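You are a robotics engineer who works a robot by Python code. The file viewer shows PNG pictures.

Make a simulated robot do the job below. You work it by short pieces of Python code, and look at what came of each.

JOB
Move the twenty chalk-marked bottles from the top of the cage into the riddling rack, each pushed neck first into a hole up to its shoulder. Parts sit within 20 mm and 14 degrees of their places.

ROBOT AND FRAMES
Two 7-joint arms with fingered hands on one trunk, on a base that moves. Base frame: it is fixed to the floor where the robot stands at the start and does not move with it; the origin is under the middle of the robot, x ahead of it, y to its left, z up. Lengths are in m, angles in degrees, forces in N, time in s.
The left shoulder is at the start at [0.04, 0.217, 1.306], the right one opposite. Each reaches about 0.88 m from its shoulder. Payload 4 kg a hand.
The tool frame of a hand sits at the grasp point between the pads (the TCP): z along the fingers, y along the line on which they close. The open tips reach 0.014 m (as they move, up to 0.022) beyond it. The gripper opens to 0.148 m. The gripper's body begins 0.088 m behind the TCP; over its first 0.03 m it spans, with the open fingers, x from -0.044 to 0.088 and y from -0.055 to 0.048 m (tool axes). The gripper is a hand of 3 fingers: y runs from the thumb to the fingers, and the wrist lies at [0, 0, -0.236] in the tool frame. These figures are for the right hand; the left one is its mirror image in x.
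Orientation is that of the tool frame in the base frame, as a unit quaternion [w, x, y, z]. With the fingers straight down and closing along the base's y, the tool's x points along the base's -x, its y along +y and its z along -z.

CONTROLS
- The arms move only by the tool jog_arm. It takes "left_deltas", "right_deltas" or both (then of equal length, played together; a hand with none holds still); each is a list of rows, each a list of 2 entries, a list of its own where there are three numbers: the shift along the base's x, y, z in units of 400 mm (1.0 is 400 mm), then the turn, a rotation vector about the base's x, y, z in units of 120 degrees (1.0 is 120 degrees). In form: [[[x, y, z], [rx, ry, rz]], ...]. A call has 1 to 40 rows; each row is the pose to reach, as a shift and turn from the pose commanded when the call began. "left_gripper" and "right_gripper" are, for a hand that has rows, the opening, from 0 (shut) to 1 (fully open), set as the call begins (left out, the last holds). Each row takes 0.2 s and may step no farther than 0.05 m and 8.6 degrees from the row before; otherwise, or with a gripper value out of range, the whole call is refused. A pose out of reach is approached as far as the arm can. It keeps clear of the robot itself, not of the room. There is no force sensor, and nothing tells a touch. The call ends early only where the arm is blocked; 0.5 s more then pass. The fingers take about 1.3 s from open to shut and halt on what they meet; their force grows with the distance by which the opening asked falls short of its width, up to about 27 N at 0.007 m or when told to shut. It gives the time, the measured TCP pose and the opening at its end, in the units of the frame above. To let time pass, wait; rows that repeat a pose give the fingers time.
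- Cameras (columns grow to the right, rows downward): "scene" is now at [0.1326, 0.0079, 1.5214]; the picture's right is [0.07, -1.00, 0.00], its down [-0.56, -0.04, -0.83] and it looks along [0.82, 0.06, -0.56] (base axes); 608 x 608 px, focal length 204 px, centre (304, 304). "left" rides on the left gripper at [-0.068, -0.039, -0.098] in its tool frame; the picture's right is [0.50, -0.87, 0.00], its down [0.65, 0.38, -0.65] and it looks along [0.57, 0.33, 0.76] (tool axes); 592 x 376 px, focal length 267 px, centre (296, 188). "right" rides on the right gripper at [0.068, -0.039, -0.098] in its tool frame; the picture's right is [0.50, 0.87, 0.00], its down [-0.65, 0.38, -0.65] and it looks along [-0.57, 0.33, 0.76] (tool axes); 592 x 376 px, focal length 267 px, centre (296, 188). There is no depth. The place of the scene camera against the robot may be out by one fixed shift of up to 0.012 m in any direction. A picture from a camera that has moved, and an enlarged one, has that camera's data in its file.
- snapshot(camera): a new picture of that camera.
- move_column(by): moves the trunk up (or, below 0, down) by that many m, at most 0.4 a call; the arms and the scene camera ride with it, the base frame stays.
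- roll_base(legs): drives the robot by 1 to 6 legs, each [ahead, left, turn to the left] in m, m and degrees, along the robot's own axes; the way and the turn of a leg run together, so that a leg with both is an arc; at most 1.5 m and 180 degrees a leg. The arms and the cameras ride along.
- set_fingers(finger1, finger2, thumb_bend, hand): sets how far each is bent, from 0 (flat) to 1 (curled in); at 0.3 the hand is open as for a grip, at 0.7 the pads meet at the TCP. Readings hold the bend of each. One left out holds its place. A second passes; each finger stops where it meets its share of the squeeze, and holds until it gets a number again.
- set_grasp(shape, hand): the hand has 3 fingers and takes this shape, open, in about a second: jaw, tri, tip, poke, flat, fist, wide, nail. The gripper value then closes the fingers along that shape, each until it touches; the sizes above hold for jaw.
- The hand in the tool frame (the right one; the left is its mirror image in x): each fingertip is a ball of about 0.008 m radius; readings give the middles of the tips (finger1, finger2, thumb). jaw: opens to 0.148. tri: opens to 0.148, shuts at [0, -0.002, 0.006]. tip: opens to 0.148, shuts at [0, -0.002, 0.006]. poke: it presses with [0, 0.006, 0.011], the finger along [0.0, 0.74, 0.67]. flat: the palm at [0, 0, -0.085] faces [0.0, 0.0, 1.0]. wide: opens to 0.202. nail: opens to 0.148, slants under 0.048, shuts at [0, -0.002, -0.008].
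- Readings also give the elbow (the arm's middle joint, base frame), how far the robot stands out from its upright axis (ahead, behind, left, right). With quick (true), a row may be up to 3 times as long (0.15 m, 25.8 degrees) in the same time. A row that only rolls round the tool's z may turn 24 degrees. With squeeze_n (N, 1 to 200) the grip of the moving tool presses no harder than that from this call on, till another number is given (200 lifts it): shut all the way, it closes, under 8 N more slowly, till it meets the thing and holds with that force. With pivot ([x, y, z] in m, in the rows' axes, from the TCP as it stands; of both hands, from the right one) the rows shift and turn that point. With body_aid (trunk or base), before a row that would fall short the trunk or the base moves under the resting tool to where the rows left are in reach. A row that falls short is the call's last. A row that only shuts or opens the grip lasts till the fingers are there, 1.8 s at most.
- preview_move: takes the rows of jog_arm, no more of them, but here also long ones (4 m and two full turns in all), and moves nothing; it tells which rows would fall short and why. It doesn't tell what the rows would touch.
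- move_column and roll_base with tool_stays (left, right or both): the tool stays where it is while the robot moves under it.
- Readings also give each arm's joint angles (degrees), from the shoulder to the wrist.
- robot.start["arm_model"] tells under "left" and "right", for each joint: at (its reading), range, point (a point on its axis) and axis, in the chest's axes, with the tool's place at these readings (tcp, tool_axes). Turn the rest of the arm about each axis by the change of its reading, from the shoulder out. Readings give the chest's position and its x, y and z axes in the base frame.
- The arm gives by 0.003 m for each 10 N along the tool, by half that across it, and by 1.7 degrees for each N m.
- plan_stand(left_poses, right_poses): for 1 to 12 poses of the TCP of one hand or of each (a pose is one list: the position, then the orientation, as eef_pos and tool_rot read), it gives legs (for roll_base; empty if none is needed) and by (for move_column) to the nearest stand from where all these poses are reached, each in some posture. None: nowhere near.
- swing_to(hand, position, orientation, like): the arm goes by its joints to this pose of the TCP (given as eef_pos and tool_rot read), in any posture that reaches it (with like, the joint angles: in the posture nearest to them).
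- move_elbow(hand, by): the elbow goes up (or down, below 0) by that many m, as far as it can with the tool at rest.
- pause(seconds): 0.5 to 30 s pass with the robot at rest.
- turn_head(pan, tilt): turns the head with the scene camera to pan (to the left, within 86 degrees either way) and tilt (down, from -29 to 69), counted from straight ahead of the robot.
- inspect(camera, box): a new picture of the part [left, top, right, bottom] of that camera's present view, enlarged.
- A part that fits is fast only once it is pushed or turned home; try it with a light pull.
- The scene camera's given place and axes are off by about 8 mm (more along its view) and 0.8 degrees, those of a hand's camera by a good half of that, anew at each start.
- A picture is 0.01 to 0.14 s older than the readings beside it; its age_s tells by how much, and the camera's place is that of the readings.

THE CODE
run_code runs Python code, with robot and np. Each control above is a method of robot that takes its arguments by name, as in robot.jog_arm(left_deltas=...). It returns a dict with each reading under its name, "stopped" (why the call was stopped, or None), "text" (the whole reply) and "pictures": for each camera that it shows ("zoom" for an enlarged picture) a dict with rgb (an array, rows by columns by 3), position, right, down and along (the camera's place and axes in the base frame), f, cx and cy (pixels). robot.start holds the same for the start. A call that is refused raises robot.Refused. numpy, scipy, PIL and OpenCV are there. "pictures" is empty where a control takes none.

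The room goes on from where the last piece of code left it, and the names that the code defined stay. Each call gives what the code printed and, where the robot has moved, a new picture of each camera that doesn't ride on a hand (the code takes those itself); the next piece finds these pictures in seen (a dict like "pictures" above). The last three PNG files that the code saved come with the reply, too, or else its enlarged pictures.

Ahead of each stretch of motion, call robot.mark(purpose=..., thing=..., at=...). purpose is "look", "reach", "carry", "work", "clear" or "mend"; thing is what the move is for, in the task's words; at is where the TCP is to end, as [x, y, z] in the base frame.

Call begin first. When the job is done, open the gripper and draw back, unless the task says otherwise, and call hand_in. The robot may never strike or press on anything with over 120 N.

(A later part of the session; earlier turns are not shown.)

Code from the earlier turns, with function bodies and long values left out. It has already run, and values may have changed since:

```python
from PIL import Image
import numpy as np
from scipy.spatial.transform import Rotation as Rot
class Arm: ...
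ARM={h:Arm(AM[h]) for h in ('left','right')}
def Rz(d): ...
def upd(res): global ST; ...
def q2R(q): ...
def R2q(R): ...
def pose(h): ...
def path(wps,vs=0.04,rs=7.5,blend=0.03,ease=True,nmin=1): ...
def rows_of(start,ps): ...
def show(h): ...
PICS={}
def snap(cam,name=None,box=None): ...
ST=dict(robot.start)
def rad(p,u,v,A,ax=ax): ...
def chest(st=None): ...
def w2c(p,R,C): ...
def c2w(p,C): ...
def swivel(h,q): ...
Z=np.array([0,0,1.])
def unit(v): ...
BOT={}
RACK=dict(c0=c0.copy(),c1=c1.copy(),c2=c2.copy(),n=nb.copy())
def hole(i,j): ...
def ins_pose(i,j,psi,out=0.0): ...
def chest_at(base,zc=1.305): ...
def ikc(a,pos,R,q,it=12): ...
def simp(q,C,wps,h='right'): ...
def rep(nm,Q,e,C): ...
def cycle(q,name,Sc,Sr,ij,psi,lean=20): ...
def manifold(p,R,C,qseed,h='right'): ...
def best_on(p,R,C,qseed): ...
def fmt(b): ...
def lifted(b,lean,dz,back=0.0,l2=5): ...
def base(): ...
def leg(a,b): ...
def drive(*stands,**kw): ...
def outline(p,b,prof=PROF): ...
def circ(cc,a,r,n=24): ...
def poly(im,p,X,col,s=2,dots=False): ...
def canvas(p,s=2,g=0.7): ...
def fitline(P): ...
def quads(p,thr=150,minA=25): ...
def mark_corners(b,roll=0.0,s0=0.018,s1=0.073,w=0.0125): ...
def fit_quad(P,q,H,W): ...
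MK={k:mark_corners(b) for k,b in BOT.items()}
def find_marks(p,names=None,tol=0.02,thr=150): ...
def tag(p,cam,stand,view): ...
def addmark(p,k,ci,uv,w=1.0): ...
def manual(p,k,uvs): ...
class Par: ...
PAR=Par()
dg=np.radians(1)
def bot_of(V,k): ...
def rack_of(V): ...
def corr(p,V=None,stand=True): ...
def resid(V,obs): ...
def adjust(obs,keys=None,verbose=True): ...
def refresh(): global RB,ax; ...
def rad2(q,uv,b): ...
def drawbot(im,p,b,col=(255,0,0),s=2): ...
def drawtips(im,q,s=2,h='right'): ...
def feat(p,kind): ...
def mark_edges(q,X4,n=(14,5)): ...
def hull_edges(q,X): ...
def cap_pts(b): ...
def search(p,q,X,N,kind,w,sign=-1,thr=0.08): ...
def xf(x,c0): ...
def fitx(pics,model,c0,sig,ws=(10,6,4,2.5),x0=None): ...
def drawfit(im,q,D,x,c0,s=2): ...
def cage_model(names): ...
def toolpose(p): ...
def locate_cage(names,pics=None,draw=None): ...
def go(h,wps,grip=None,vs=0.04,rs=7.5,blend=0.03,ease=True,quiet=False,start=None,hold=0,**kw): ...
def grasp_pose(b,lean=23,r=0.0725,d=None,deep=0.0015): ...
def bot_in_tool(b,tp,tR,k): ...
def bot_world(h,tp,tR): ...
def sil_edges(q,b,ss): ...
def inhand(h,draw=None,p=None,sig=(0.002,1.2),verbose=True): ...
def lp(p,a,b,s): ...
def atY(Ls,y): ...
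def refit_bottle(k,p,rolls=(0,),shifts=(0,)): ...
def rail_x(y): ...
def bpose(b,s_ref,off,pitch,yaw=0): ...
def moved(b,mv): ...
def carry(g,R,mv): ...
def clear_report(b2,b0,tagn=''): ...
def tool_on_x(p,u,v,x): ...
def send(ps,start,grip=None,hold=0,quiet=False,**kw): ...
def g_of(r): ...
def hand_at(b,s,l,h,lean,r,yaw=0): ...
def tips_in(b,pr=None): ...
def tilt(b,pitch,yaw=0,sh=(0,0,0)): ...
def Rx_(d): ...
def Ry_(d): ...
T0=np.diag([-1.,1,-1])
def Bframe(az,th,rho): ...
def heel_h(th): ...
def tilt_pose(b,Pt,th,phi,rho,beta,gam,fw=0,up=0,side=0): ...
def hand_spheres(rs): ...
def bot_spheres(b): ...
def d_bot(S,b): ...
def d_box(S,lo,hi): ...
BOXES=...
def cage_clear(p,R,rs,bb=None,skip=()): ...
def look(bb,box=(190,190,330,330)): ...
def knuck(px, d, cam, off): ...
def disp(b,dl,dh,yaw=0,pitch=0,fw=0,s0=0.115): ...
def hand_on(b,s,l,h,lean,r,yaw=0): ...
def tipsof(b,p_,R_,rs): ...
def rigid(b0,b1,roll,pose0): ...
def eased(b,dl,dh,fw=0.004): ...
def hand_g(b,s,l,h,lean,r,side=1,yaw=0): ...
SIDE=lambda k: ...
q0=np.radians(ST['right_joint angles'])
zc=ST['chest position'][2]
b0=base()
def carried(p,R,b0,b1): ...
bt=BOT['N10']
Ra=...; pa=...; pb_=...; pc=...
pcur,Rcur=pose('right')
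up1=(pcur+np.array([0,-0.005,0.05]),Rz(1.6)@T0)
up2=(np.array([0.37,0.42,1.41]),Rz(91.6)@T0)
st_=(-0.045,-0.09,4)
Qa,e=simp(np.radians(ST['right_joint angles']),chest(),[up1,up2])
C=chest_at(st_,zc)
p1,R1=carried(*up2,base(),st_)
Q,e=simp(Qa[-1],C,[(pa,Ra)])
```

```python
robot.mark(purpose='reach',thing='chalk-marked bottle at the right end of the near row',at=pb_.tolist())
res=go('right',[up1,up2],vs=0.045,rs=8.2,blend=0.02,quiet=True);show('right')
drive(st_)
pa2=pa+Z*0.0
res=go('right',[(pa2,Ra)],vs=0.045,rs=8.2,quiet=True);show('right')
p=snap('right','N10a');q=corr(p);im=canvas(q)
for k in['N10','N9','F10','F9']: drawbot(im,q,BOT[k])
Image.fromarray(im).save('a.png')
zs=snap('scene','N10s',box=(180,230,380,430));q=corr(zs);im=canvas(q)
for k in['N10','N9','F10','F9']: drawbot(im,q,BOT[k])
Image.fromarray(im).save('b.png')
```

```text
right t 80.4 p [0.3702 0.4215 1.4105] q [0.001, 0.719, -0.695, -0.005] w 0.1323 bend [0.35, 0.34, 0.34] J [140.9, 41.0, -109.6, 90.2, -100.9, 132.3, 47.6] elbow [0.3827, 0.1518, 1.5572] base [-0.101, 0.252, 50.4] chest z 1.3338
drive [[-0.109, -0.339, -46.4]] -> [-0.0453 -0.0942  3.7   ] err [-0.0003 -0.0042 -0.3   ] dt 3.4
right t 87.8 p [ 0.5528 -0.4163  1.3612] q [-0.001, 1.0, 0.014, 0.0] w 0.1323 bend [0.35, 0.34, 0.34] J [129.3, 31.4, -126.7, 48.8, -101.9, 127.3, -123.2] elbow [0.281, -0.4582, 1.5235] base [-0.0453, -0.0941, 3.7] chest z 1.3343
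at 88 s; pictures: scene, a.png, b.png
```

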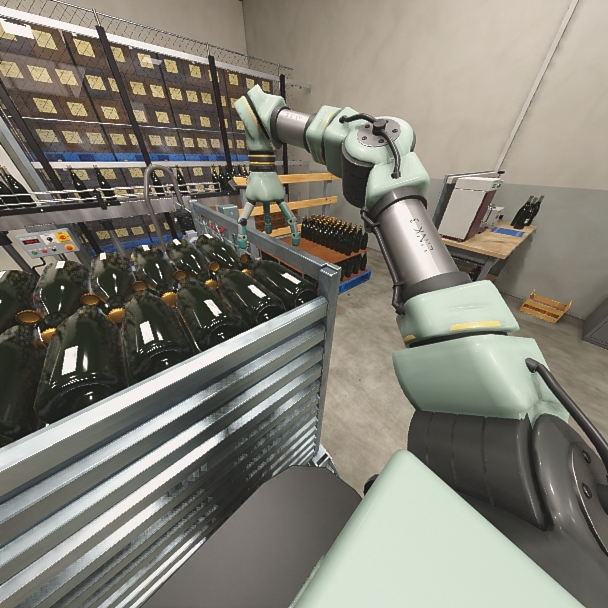

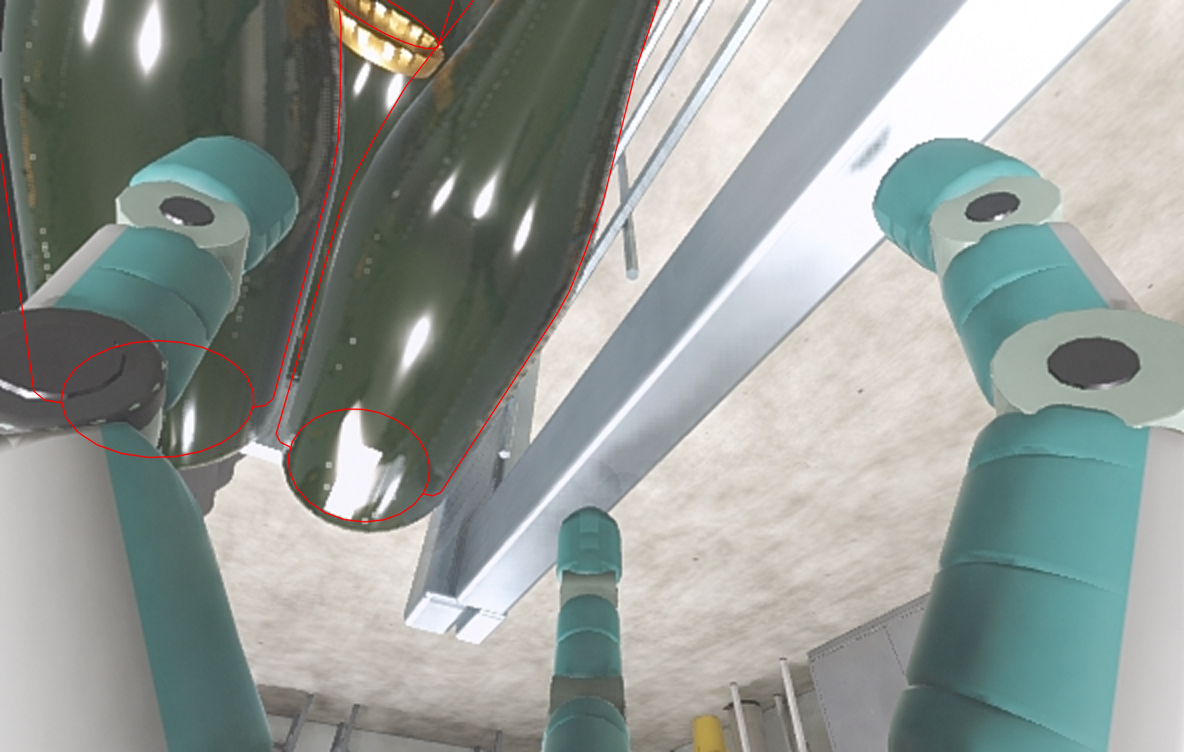

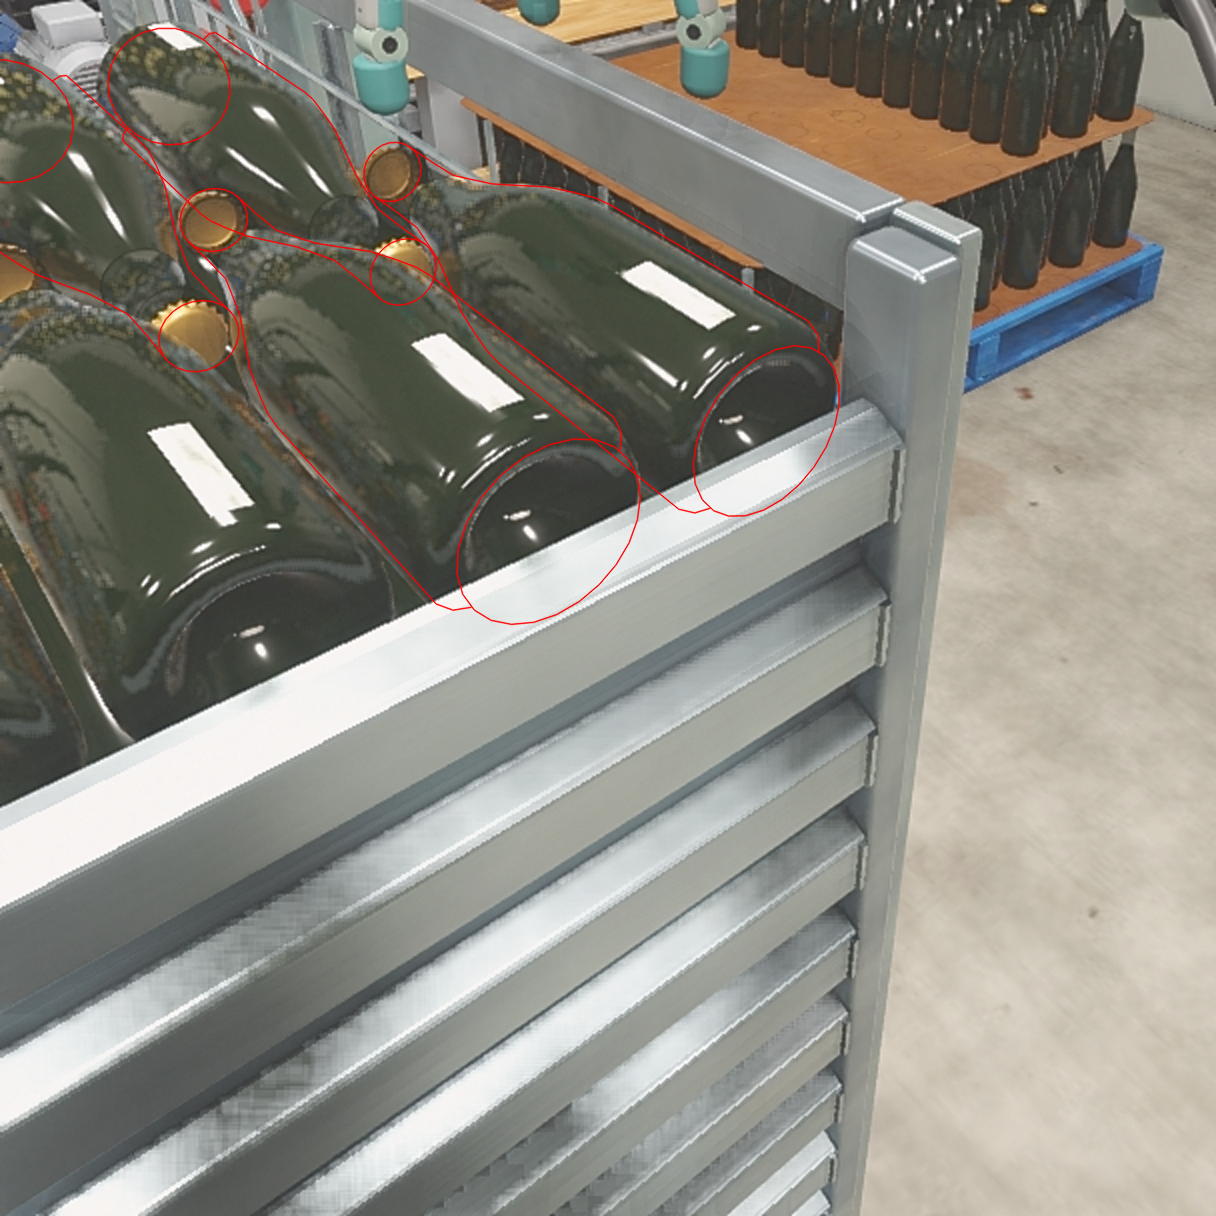

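```python
qh=corr(PICS['N10a']);qs=corr(PICS['N10s'])
def rayd(q,u): 
    return unit(np.array(q['along'])+np.array(q['right'])*(u[0]/2-q['cx'])/q['f']+np.array(q['down'])*(u[1]/2-q['cy'])/q['f'])
def line2(qa,a,qb,b_,xs=(0.4,0.6)):
    na=np.cross(rayd(qa,a[0]),rayd(qa,a[1]));nb=np.cross(rayd(qb,b_[0]),rayd(qb,b_[1]))
    return [np.linalg.solve(np.array([na,nb,[1,0,0]]),[na@qa['position'],nb@qb['position'],x]).round(4) for x in xs]
print('inner top',line2(qh,((462,598),(985,0)),qs,((862,222),(408,22))))
print('inner bot',line2(qh,((460,525),(857,0)),qs,((843,310),(490,118))))
print('outer top',line2(qh,((505,612),(1125,0)),qs,((903,198),(455,0))))
pv,Rv,p=locate_cage(['N10','N9','F10'],draw='a.png')
print(qh['position'],qs['position'])
```

```text
inner top [array([ 0.4   , -0.4601,  1.3281]), array([ 0.6   , -0.4607,  1.3169])]
inner bot [array([ 0.4   , -0.449 ,  1.2941]), array([ 0.6   , -0.4476,  1.288 ])]
outer top [array([ 0.4   , -0.4818,  1.3326]), array([ 0.6   , -0.4785,  1.3286])]
cage shift mm [-4.5 -4.2 -0.7] [-0.02  0.05  0.05] sd [0.7 0.7 0.8] n 30 | tool seen [ 0.5582 -0.4131  1.3627] cam-given [ 0.5537 -0.4174  1.362 ] read [ 0.5528 -0.4163  1.3612]
[ 0.6195 -0.3792  1.46  ] [ 0.0656 -0.1501  1.5404]
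at 88 s; pictures: a.png
```

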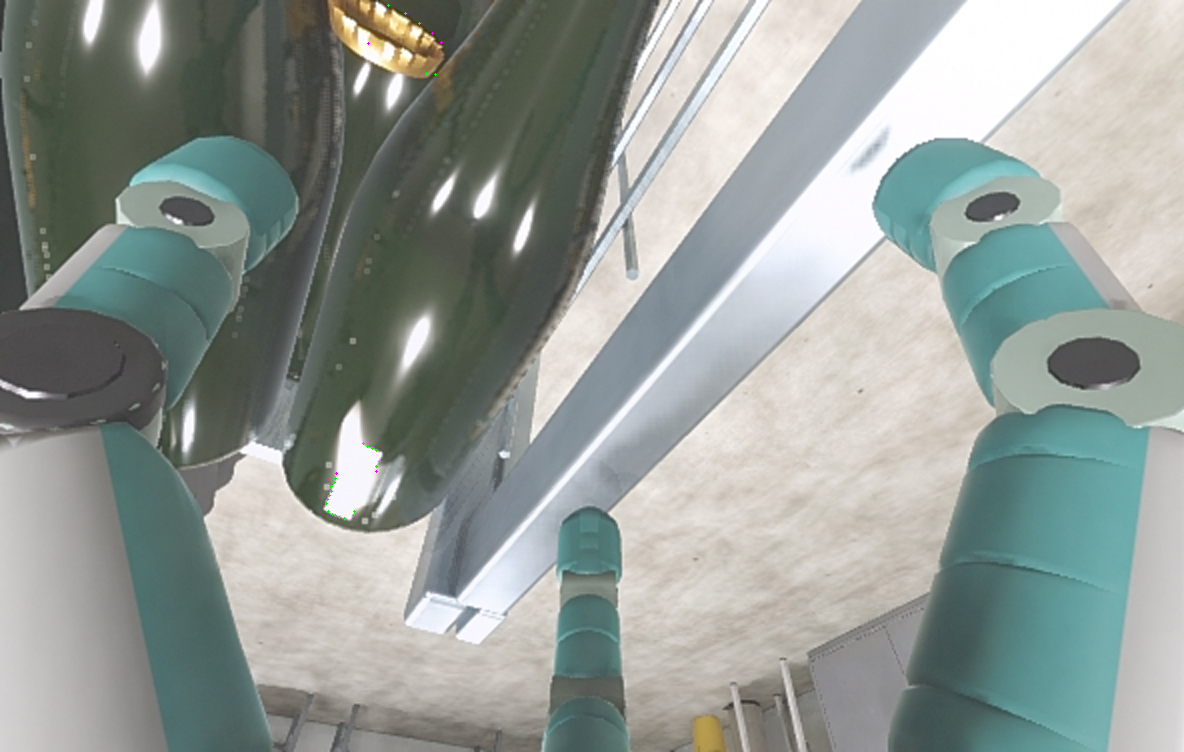

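```python
def tri2(qa,a,qb,b_):
    o1,d1,o2,d2=np.array(qa['position']),rayd(qa,a),np.array(qb['position']),rayd(qb,b_)
    t=np.linalg.lstsq(np.c_[d1,-d2],o2-o1,rcond=None)[0];A,B=o1+d1*t[0],o2+d2*t[1];return ((A+B)/2).round(4),round(np.linalg.norm(A-B)*1000,1)
qh2=dict(qh);qh2['position']=np.array(qh['position'])+np.array([0.003,0.002,0])
for nm,a,b_ in[('rail inner end',(462,598),(862,222)),('rail outer end',(505,612),(903,198)),('post in-front',(407,622),(918,283)),('post in-rear',(425,594),(850,238)),('post2 outer front',(476,643),(978,226))]: print(nm,tri2(qh2,a,qs,b_))
def on_z(q,u,z): o=np.array(q['position']);d=rayd(q,u);return (o+d*(z-o[2])/d[2]).round(4)
for z in(1.31,1.32,1.33):
    print(z,[on_z(qh2,u,z).tolist() for u in((462,598),(985,0))],[on_z(qs,u,z).tolist() for u in((862,222),(408,22))])
zs=snap('scene',box=(230,215,350,335));Image.fromarray(canvas(corr(zs))).save('b.png')
```

```text
rail inner end (array([ 0.3825, -0.452 ,  1.3364]), np.float64(3.8))
rail outer end (array([ 0.3844, -0.4743,  1.3389]), np.float64(2.3))
post in-front (array([ 0.3382, -0.4394,  1.3334]), np.float64(4.6))
post in-rear (array([ 0.374 , -0.4373,  1.3361]), np.float64(1.2))
post2 outer front (array([ 0.3468, -0.4762,  1.3402]), np.float64(1.2))
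1.31 [[0.3276, -0.4705, 1.31], [0.657, -0.4611, 1.31]] [[0.4213, -0.4872, 1.31], [0.7979, -0.4546, 1.31]]
1.32 [[0.3472, -0.4643, 1.32], [0.6547, -0.4555, 1.32]] [[0.4059, -0.4726, 1.32], [0.7661, -0.4413, 1.32]]
1.33 [[0.3669, -0.4581, 1.33], [0.6524, -0.4499, 1.33]] [[0.3904, -0.458, 1.33], [0.7343, -0.4281, 1.33]]
at 88 s; pictures: b.png
```

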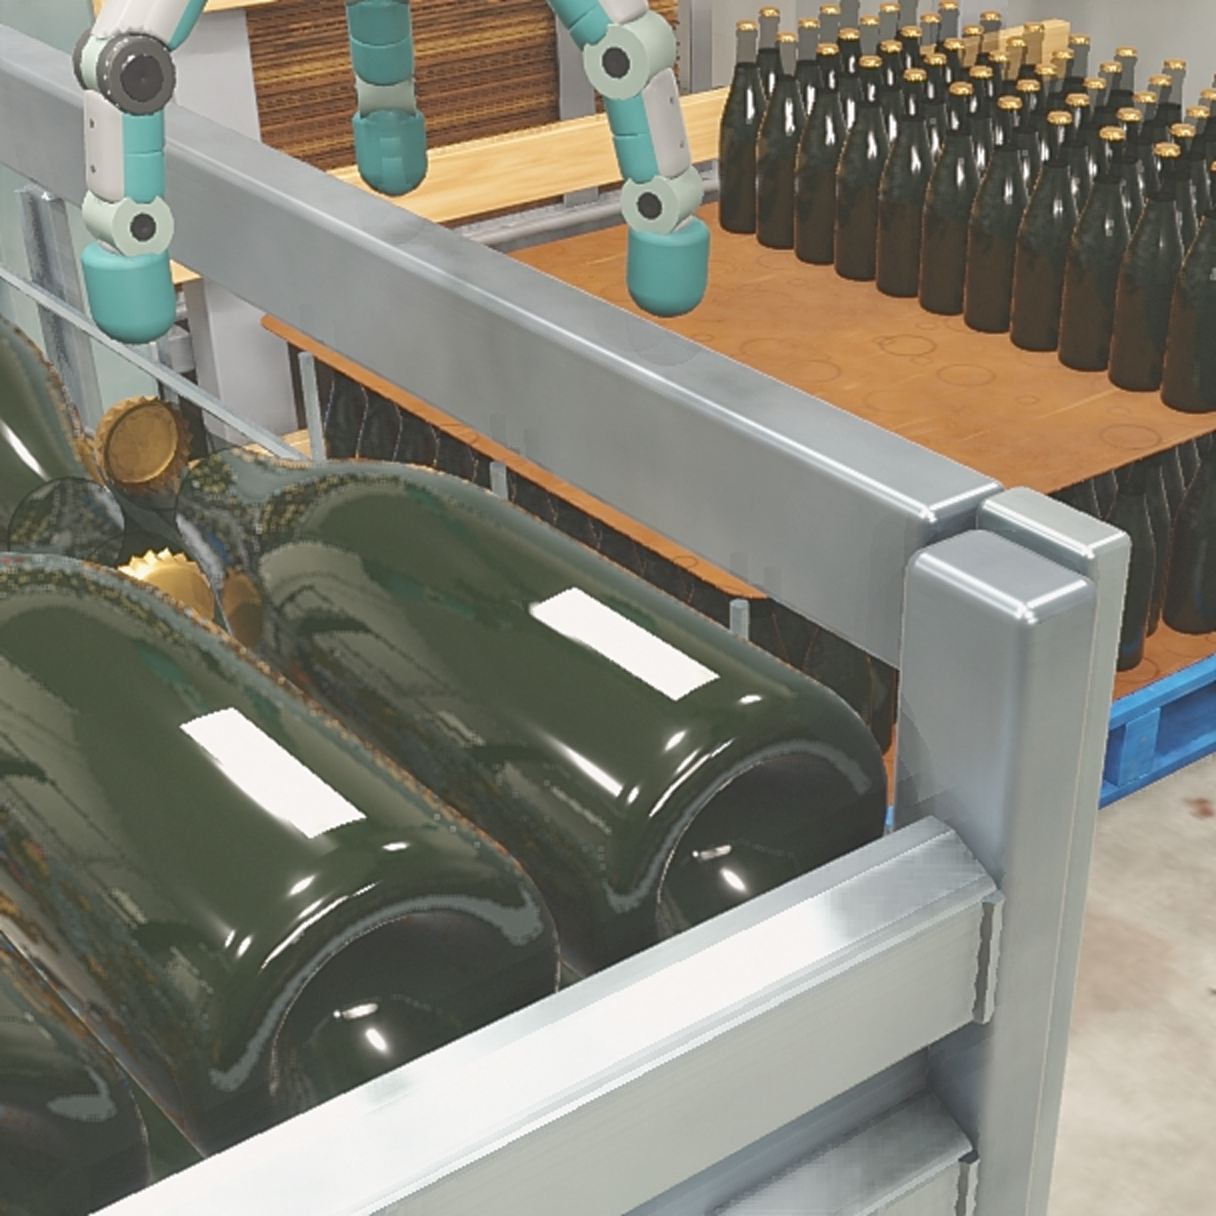

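```python
BOXES['right']=([0.36,-0.48,0],[1.0,-0.453,1.336]);BOXES['rpost']=([0.31,-0.48,0],[0.366,-0.437,1.338]);BOXES['left']=([0.30,0.590,0],[1.0,0.63,1.377])
b=BOT['N1'];RN=0.0717
pn,Rn=hand_on(b,0.108,-0.0475,0.0246,24.5,RN)
print(cage_clear(pn,Rn,[RN]*3,None,('N1',)),tipsof(b,pn,Rn,[RN]*3))
st_=(-0.10,0.25,50)
w1=(np.array([0.40,-0.315,1.41]),Rz(3.7+41)@T0)
Qa,e=simp(np.radians(ST['right_joint angles']),chest(),[w1]);rep('a',Qa,e,chest())
C=chest_at(st_,zc);p1,R1=carried(*w1,base(),st_)
pp,Rp=hand_on(b,0.108,-0.046,0.045,24.5,RN);pm,Rm=hand_on(b,0.09,-0.047,0.09,15,RN)
Q,e=simp(Qa[-1],C,[(pm,Rm),(pp,Rp)]);rep('b',Q,e,C)
print([min(cage_clear(p_,R_,[RN]*3).values()) for p_,R_ in path([(p1,R1),(pm,Rm),(pp,Rp)])])
```

```text
{'front': 29, 'post': 34, 'left': 6, 'right': 858, 'rpost': 846, 'low': -6, 'top': -3} [[ 0.0459  0.05   -0.0281]
 [ 0.1701  0.05   -0.0281]
 [ 0.108  -0.0479  0.0165]]
a          n20 e0.0001 m  21(J3) dq 10 [ 137.   41. -104.   90. -107.  138.   47.] sw  83 el [ 0.23 -0.51  1.54] elzmin 1.53
b          n15 e0.0001 m  14(J6) dq  6 [ 119.   22. -117.   63. -124.  150.  111.] sw  64 el [0.38 0.31 1.49] elzmin 1.49
[79, 74, 70, 66, 62, 58, 51, 41, 33, 27, 24, 24, 22, 3, -1]
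at 88 s; pictures: none, as the robot has not moved
```

```python
pp,Rp=hand_on(b,0.108,-0.043,0.045,24.5,RN);pm,Rm=hand_on(b,0.095,-0.040,0.085,18,RN)
robot.mark(purpose='reach',thing='chalk-marked bottle at the left end of the near row',at=pn.tolist())
res=go('right',[w1],vs=0.045,rs=8.2,quiet=True,grip=g_of(RN));show('right')
drive(st_)
res=go('right',[(pm,Rm),(pp,Rp)],vs=0.04,rs=8.2,blend=0.015,quiet=True);show('right')
pv,Rv,p=locate_cage(['N2','N3','F1','F2','F3'])
q=corr(p);im=canvas(q);drawbot(im,q,b);drawbot(im,q,BOT['N2']);drawbot(im,q,BOT['F1'],(0,255,255));drawtips(im,q);Image.fromarray(im).save('a.png')
zs=snap('scene',box=(200,240,300,340));q=corr(zs);im=canvas(q);drawbot(im,q,b);drawbot(im,q,BOT['N2']);Image.fromarray(im).save('b.png')
```

```text
right t 91.8 p [ 0.3991 -0.3142  1.4087] q [0.0, -0.378, 0.926, -0.001] w 0.124 bend [0.36, 0.36, 0.37] J [136.7, 42.0, -102.2, 91.3, -108.1, 139.0, 47.5] elbow [0.2279, -0.5136, 1.5425] base [-0.0453, -0.0941, 3.7] chest z 1.3342
drive [[0.11, 0.341, 46.3]] -> [-0.1005  0.2536 50.4   ] err [-0.0005  0.0036  0.4   ] dt 3.3
right t 98.5 p [0.4366 0.4921 1.2856] q [0.003, -0.015, 0.976, -0.216] w 0.124 bend [0.36, 0.36, 0.37] J [119.3, 22.0, -118.6, 63.1, -123.2, 148.9, 110.6] elbow [0.376, 0.312, 1.4965] base [-0.1005, 0.2535, 50.4] chest z 1.3352
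cage shift mm [-1.6  1.8  0.5] [ 0.05 -0.05 -0.05] sd [0.9 0.7 0.7] n 58 | tool seen [0.4386 0.4895 1.2854] cam-given [0.4372 0.4914 1.2859] read [0.4366 0.4921 1.2856]
at 98 s; pictures: scene, a.png, b.png
```

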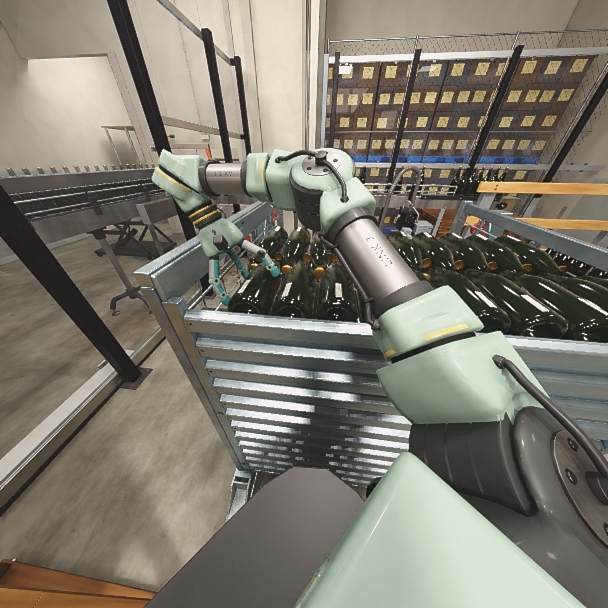

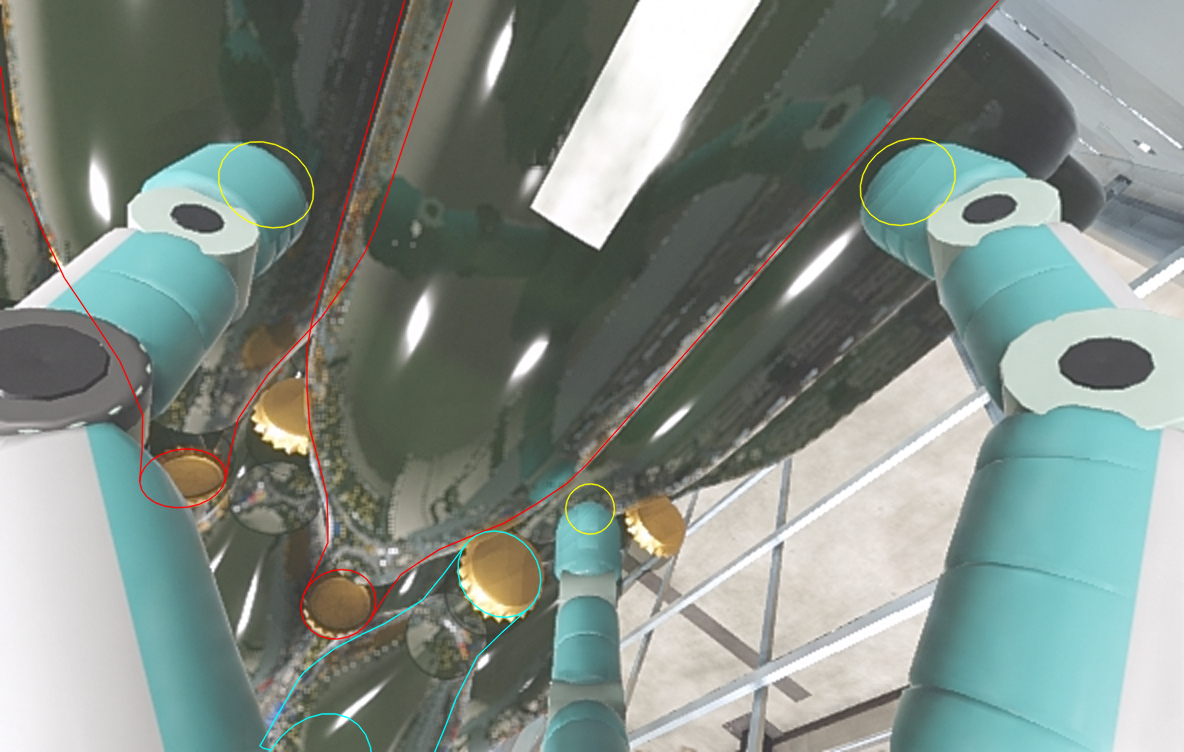

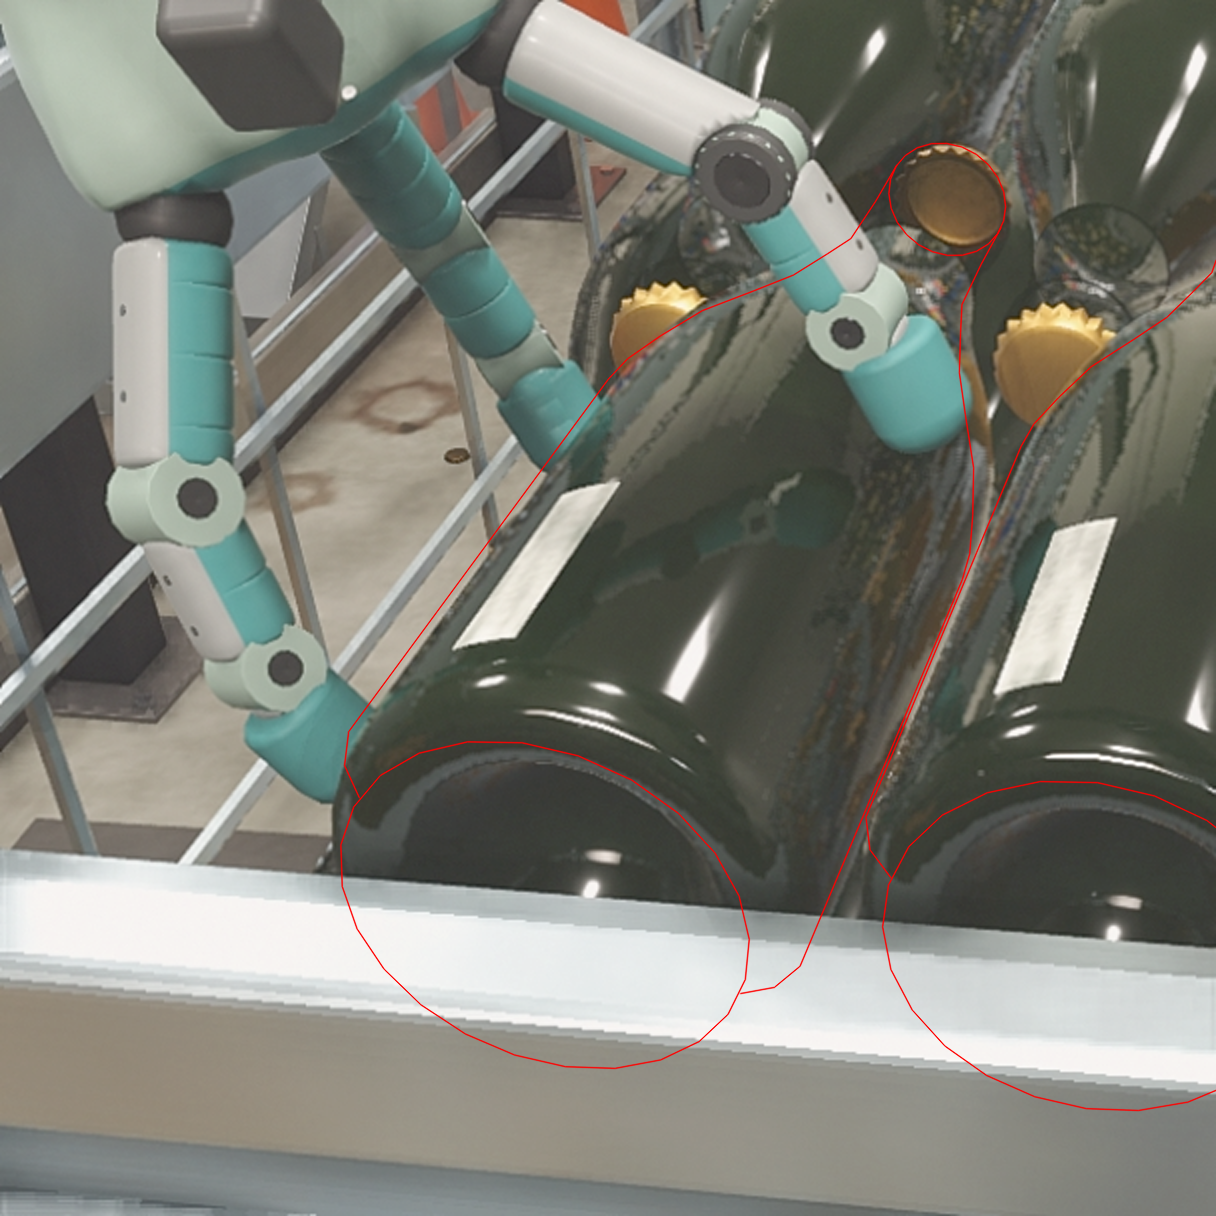

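```python
sc,ro,sh=refit_bottle('N1',p,rolls=np.arange(-10,10.1,1),shifts=np.arange(-0.006,0.0061,0.002));print(sc,ro,sh)
BOT['N1']['roll']+=ro*dg;MK['N1']=mark_corners(BOT['N1'],BOT['N1']['roll'],0.018,PAR.v['dims'][0],PAR.v['dims'][1])
print(ST['right_fingertips'])
pv=(pv+toolpose(p)[0])/2
pn,Rn=hand_on(b,0.108,-0.0475,0.0236,24.5,0.0705)
ps=path([(pv,Rv),(pn,Rn)],vs=0.008,rs=6,ease=False)
res=send(ps,(pv,Rv));tips_in(b,(pn,Rn))
def look2(bb,name=None,box=(200,240,300,340),others=('N2',)):
    p=snap('right',name);q=corr(p);im=canvas(q);drawbot(im,q,bb)
    for k in others: drawbot(im,q,BOT[k],(0,255,255))
    drawtips(im,q);Image.fromarray(im).save('a.png')
    zs=snap('scene',box=box);q=corr(zs);im=canvas(q);drawbot(im,q,bb);Image.fromarray(im).save('b.png');return p
p=look2(b,'nip2a')
_=locate_cage(['N1','N2','F1','F2'])
```

```text
35.20000000000001 7.0 0.004
[[0.0625, 0.0354, 0.0058], [-0.0619, 0.0359, 0.0063], [-0.0009, -0.0725, 0.0061]]
t 99.5 p [0.4363 0.4877 1.2661] err mm [-0.8  1.9  2.2] deg [ 0.7  0.3 -0.4] J [ 117   25 -115   67 -124  146  116] elbow z 1.4817 w 0.124 bend [0.36, 0.36, 0.37] tips [[62, 35, 6], [-62, 36, 6], [0, -74, 7]]
  tip s,l,h [ 0.0462  0.0484 -0.0286]
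  tip s,l,h [ 0.1699  0.0488 -0.0289]
  tip s,l,h [ 0.1081 -0.0511  0.0162]
cage shift mm [ 3.1  1.2 -2. ] [0.03 0.11 0.01] sd [0.3 0.2 0.4] n 66 | tool seen [0.4327 0.4871 1.2675] cam-given [0.4356 0.4883 1.2654] read [0.4363 0.4877 1.2661]
at 100 s; pictures: scene, a.png, b.png
```

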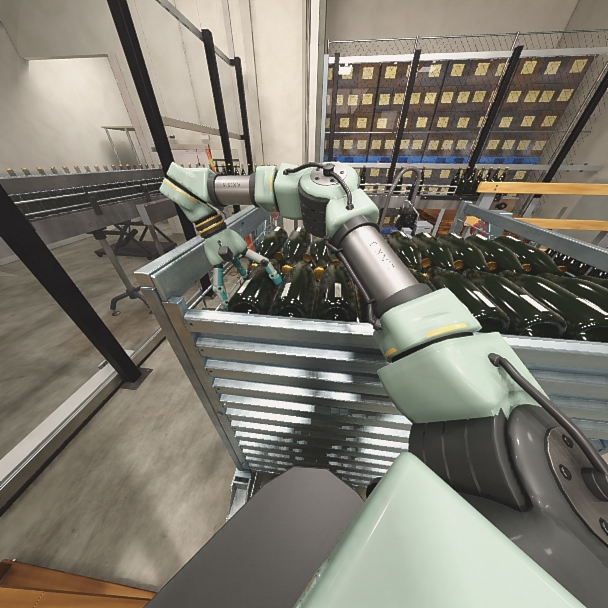

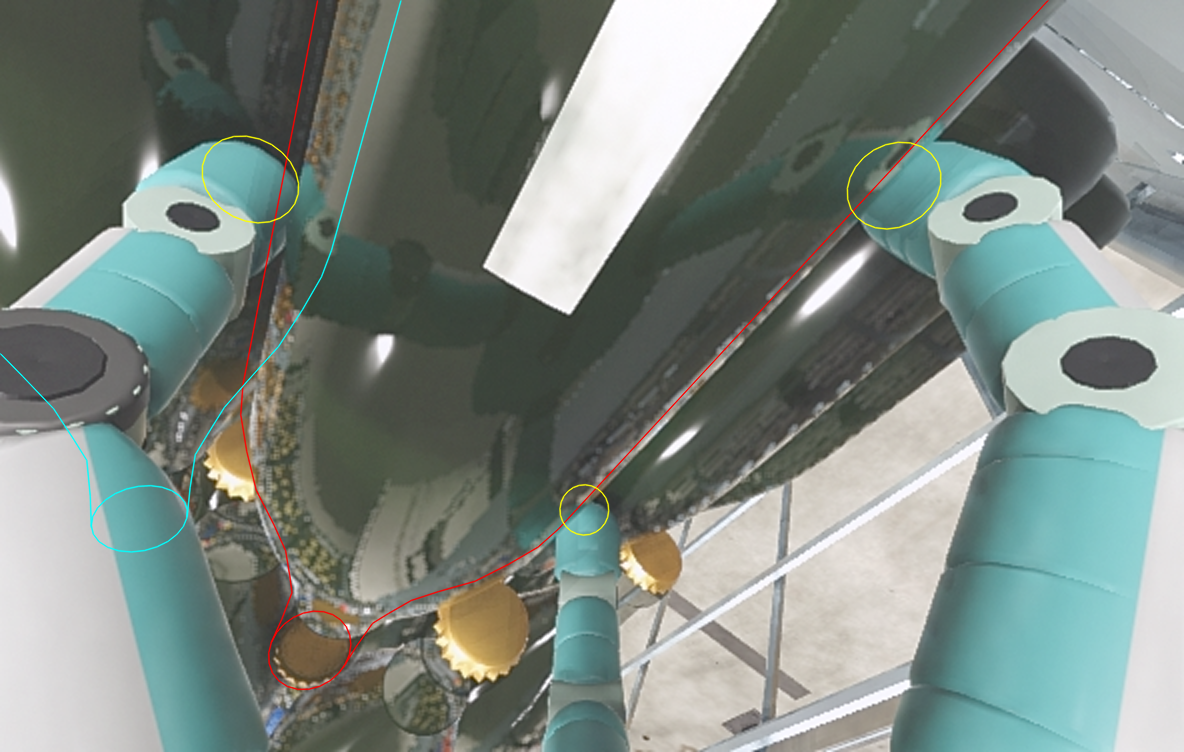

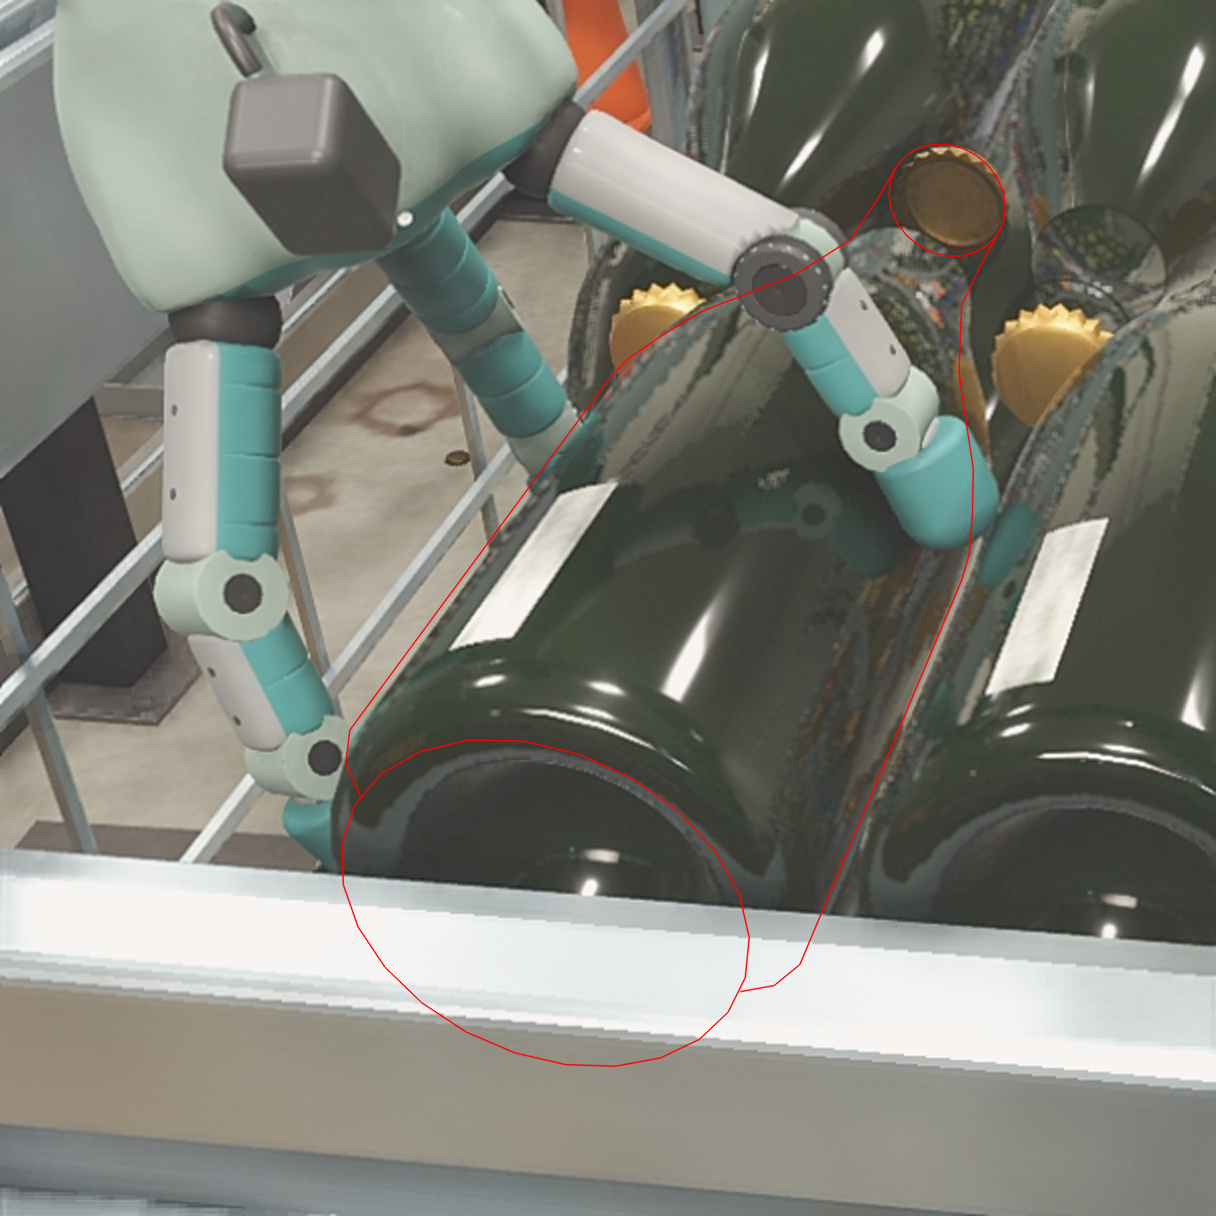

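```python
BOT['N1']['base']=BOT['N1']['base']+BOT['N1']['ax']*0.004;MK['N1']=mark_corners(BOT['N1'],BOT['N1']['roll'],0.018,PAR.v['dims'][0],PAR.v['dims'][1]);b=BOT['N1']
res=send([(pn,Rn)],(pn,Rn),grip=0.35);tips_in(b)
p=look2(b,'nip2b')
pv,Rv,p=locate_cage(['N1','N2','F1','F2'])
H0=bot_in_tool(b,pv,Rv,'N1');print(H0['base']+H0['ax']*0.115)
H0,_=inhand(H0,p=p)
```

```text
t 100.7 p [0.4389 0.4894 1.2653] err mm [1.8 3.6 1.4] deg [ 0.6  0.2 -0.2] J [ 116   25 -115   67 -124  146  116] elbow z 1.4817 w 0.0996 bend [0.44, 0.48, 0.38] tips [[48, 28, 6], [-42, 27, 6], [0, -73, 4]]
  tip s,l,h [ 0.0583  0.0458 -0.0237]
  tip s,l,h [ 0.1478  0.044  -0.0236]
  tip s,l,h [ 0.1059 -0.046   0.0186]
cage shift mm [ 0.2  0.4 -0.6] [ 0.04 -0.    0.16] sd [0.2 0.2 0.4] n 68 | tool seen [0.4377 0.488  1.2658] cam-given [0.4379 0.4886 1.2652] read [0.4389 0.4894 1.2653]
[-0.0104 -0.0217  0.0027]
in hand: moved mm [0.1 0.2 0.3] deg [-0.16  0.26 -0.04] centre [-0.0073 -0.0215  0.003 ] tip [-0.2103 -0.0204  0.0033] n [38, 17]
at 101 s; pictures: scene, a.png, b.png
```

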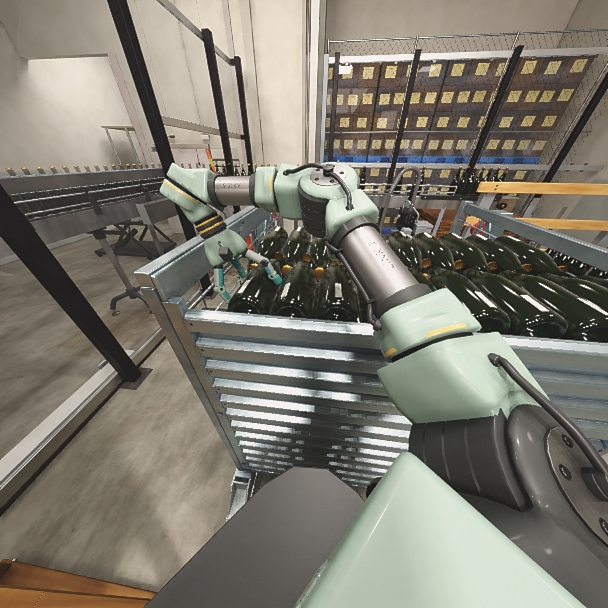

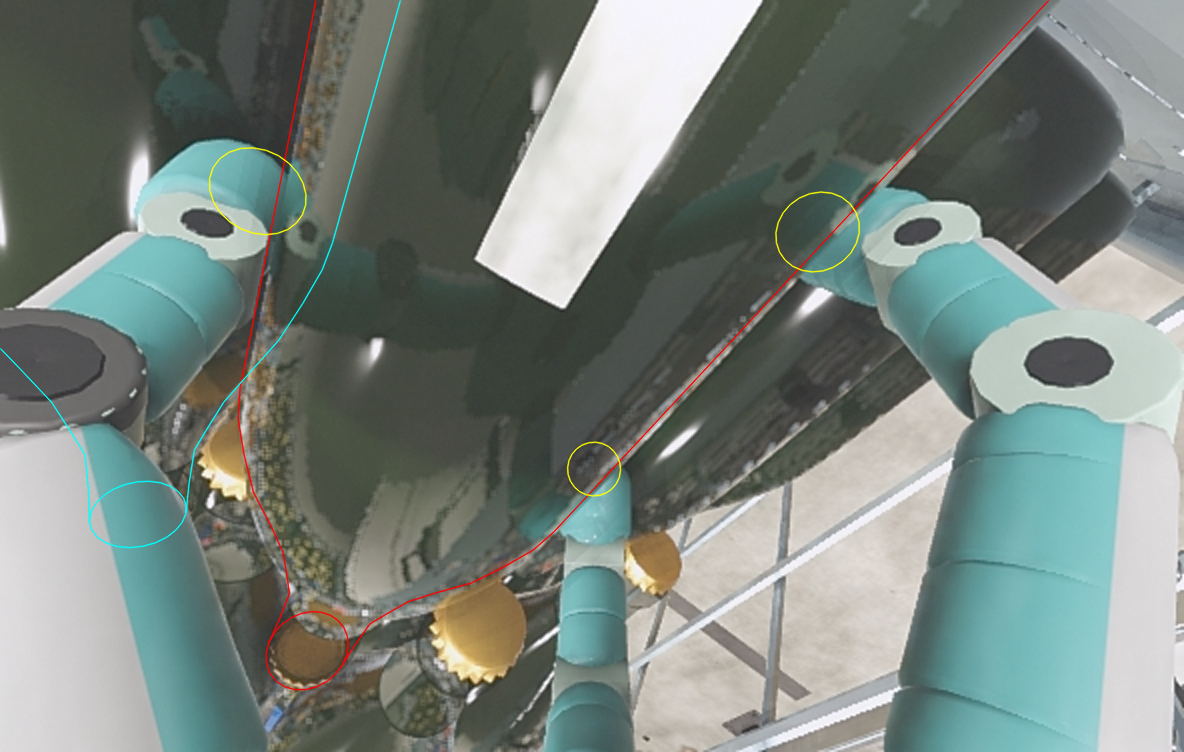

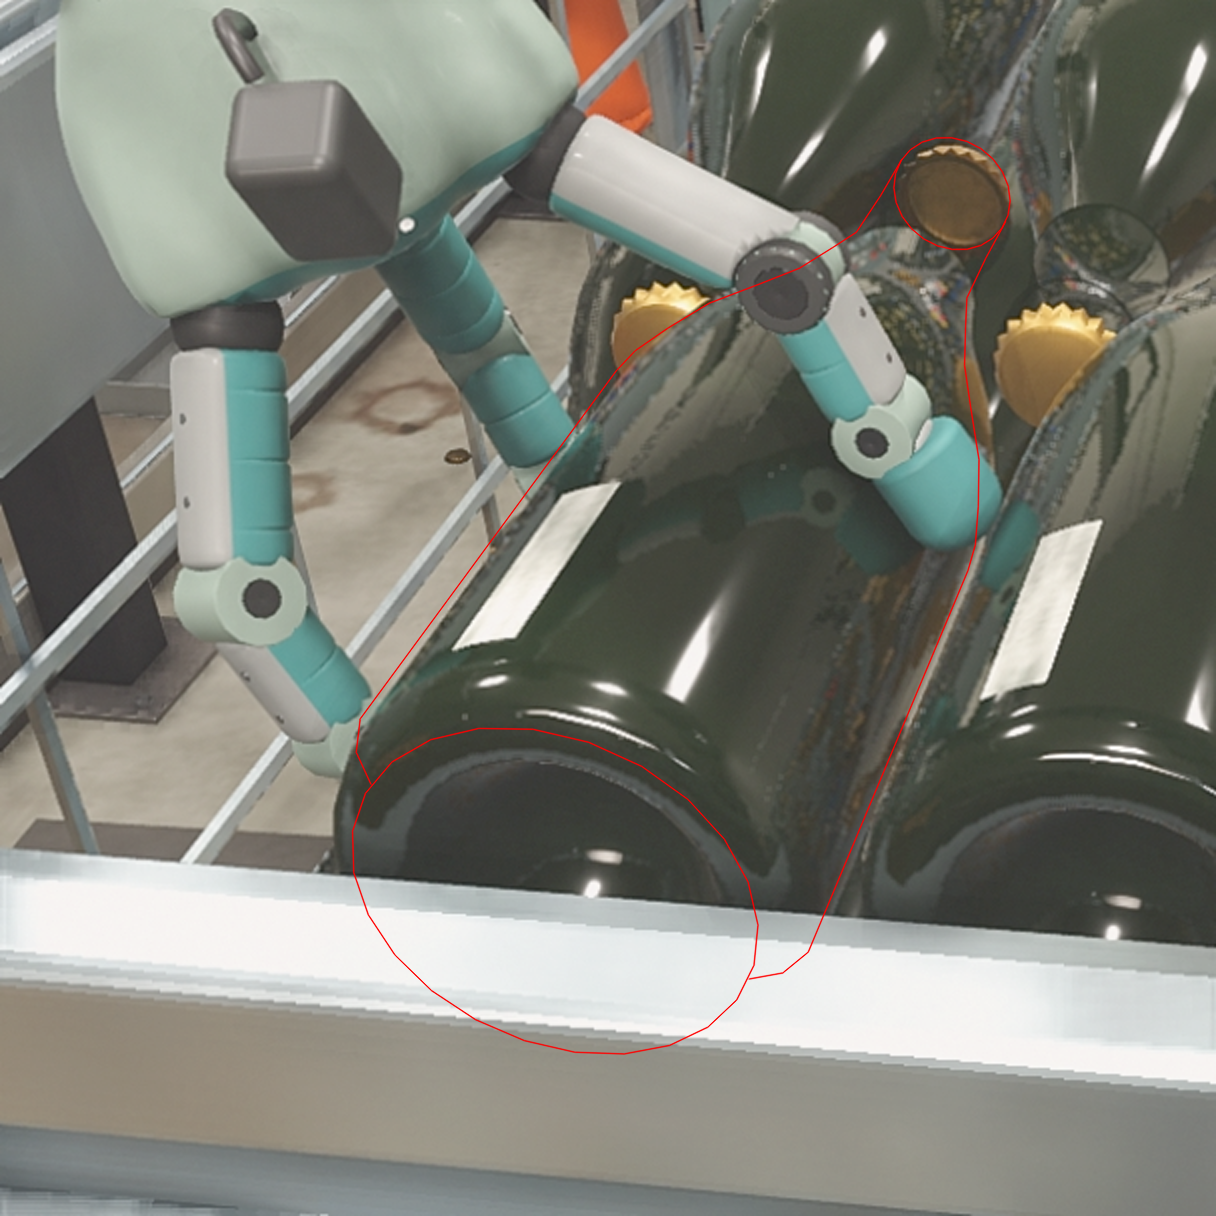

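```python
pc=pn+np.array([0.0005,0,0.003])
res=send([(pc,Rn),(pc,Rn),(pc,Rn)],(pn,Rn),grip=0.3);tips_in(b)
p=look2(b,'nip2c')
H1,_=inhand(H0,p=p)
```

```text
t 101.6 p [0.4384 0.4862 1.2651] err mm [ 0.8  0.4 -1.8] deg [ 0.5  0.2 -0.3] J [ 117   25 -115   67 -124  146  116] elbow z 1.4812 w 0.0818 bend [0.55, 0.56, 0.41] tips [[27, 28, 2], [-24, 28, 4], [1, -69, 6]]
  tip s,l,h [ 0.0786  0.0437 -0.0206]
  tip s,l,h [ 0.1298  0.0434 -0.0218]
  tip s,l,h [ 0.1043 -0.0464  0.0158]
in hand: moved mm [ 0.4  2.1 -0. ] deg [ 0.27 -0.07 -0.09] centre [-0.0069 -0.0194  0.003 ] tip [-0.2099 -0.0181  0.003 ] n [40, 17]
at 102 s; pictures: scene, a.png, b.png
```

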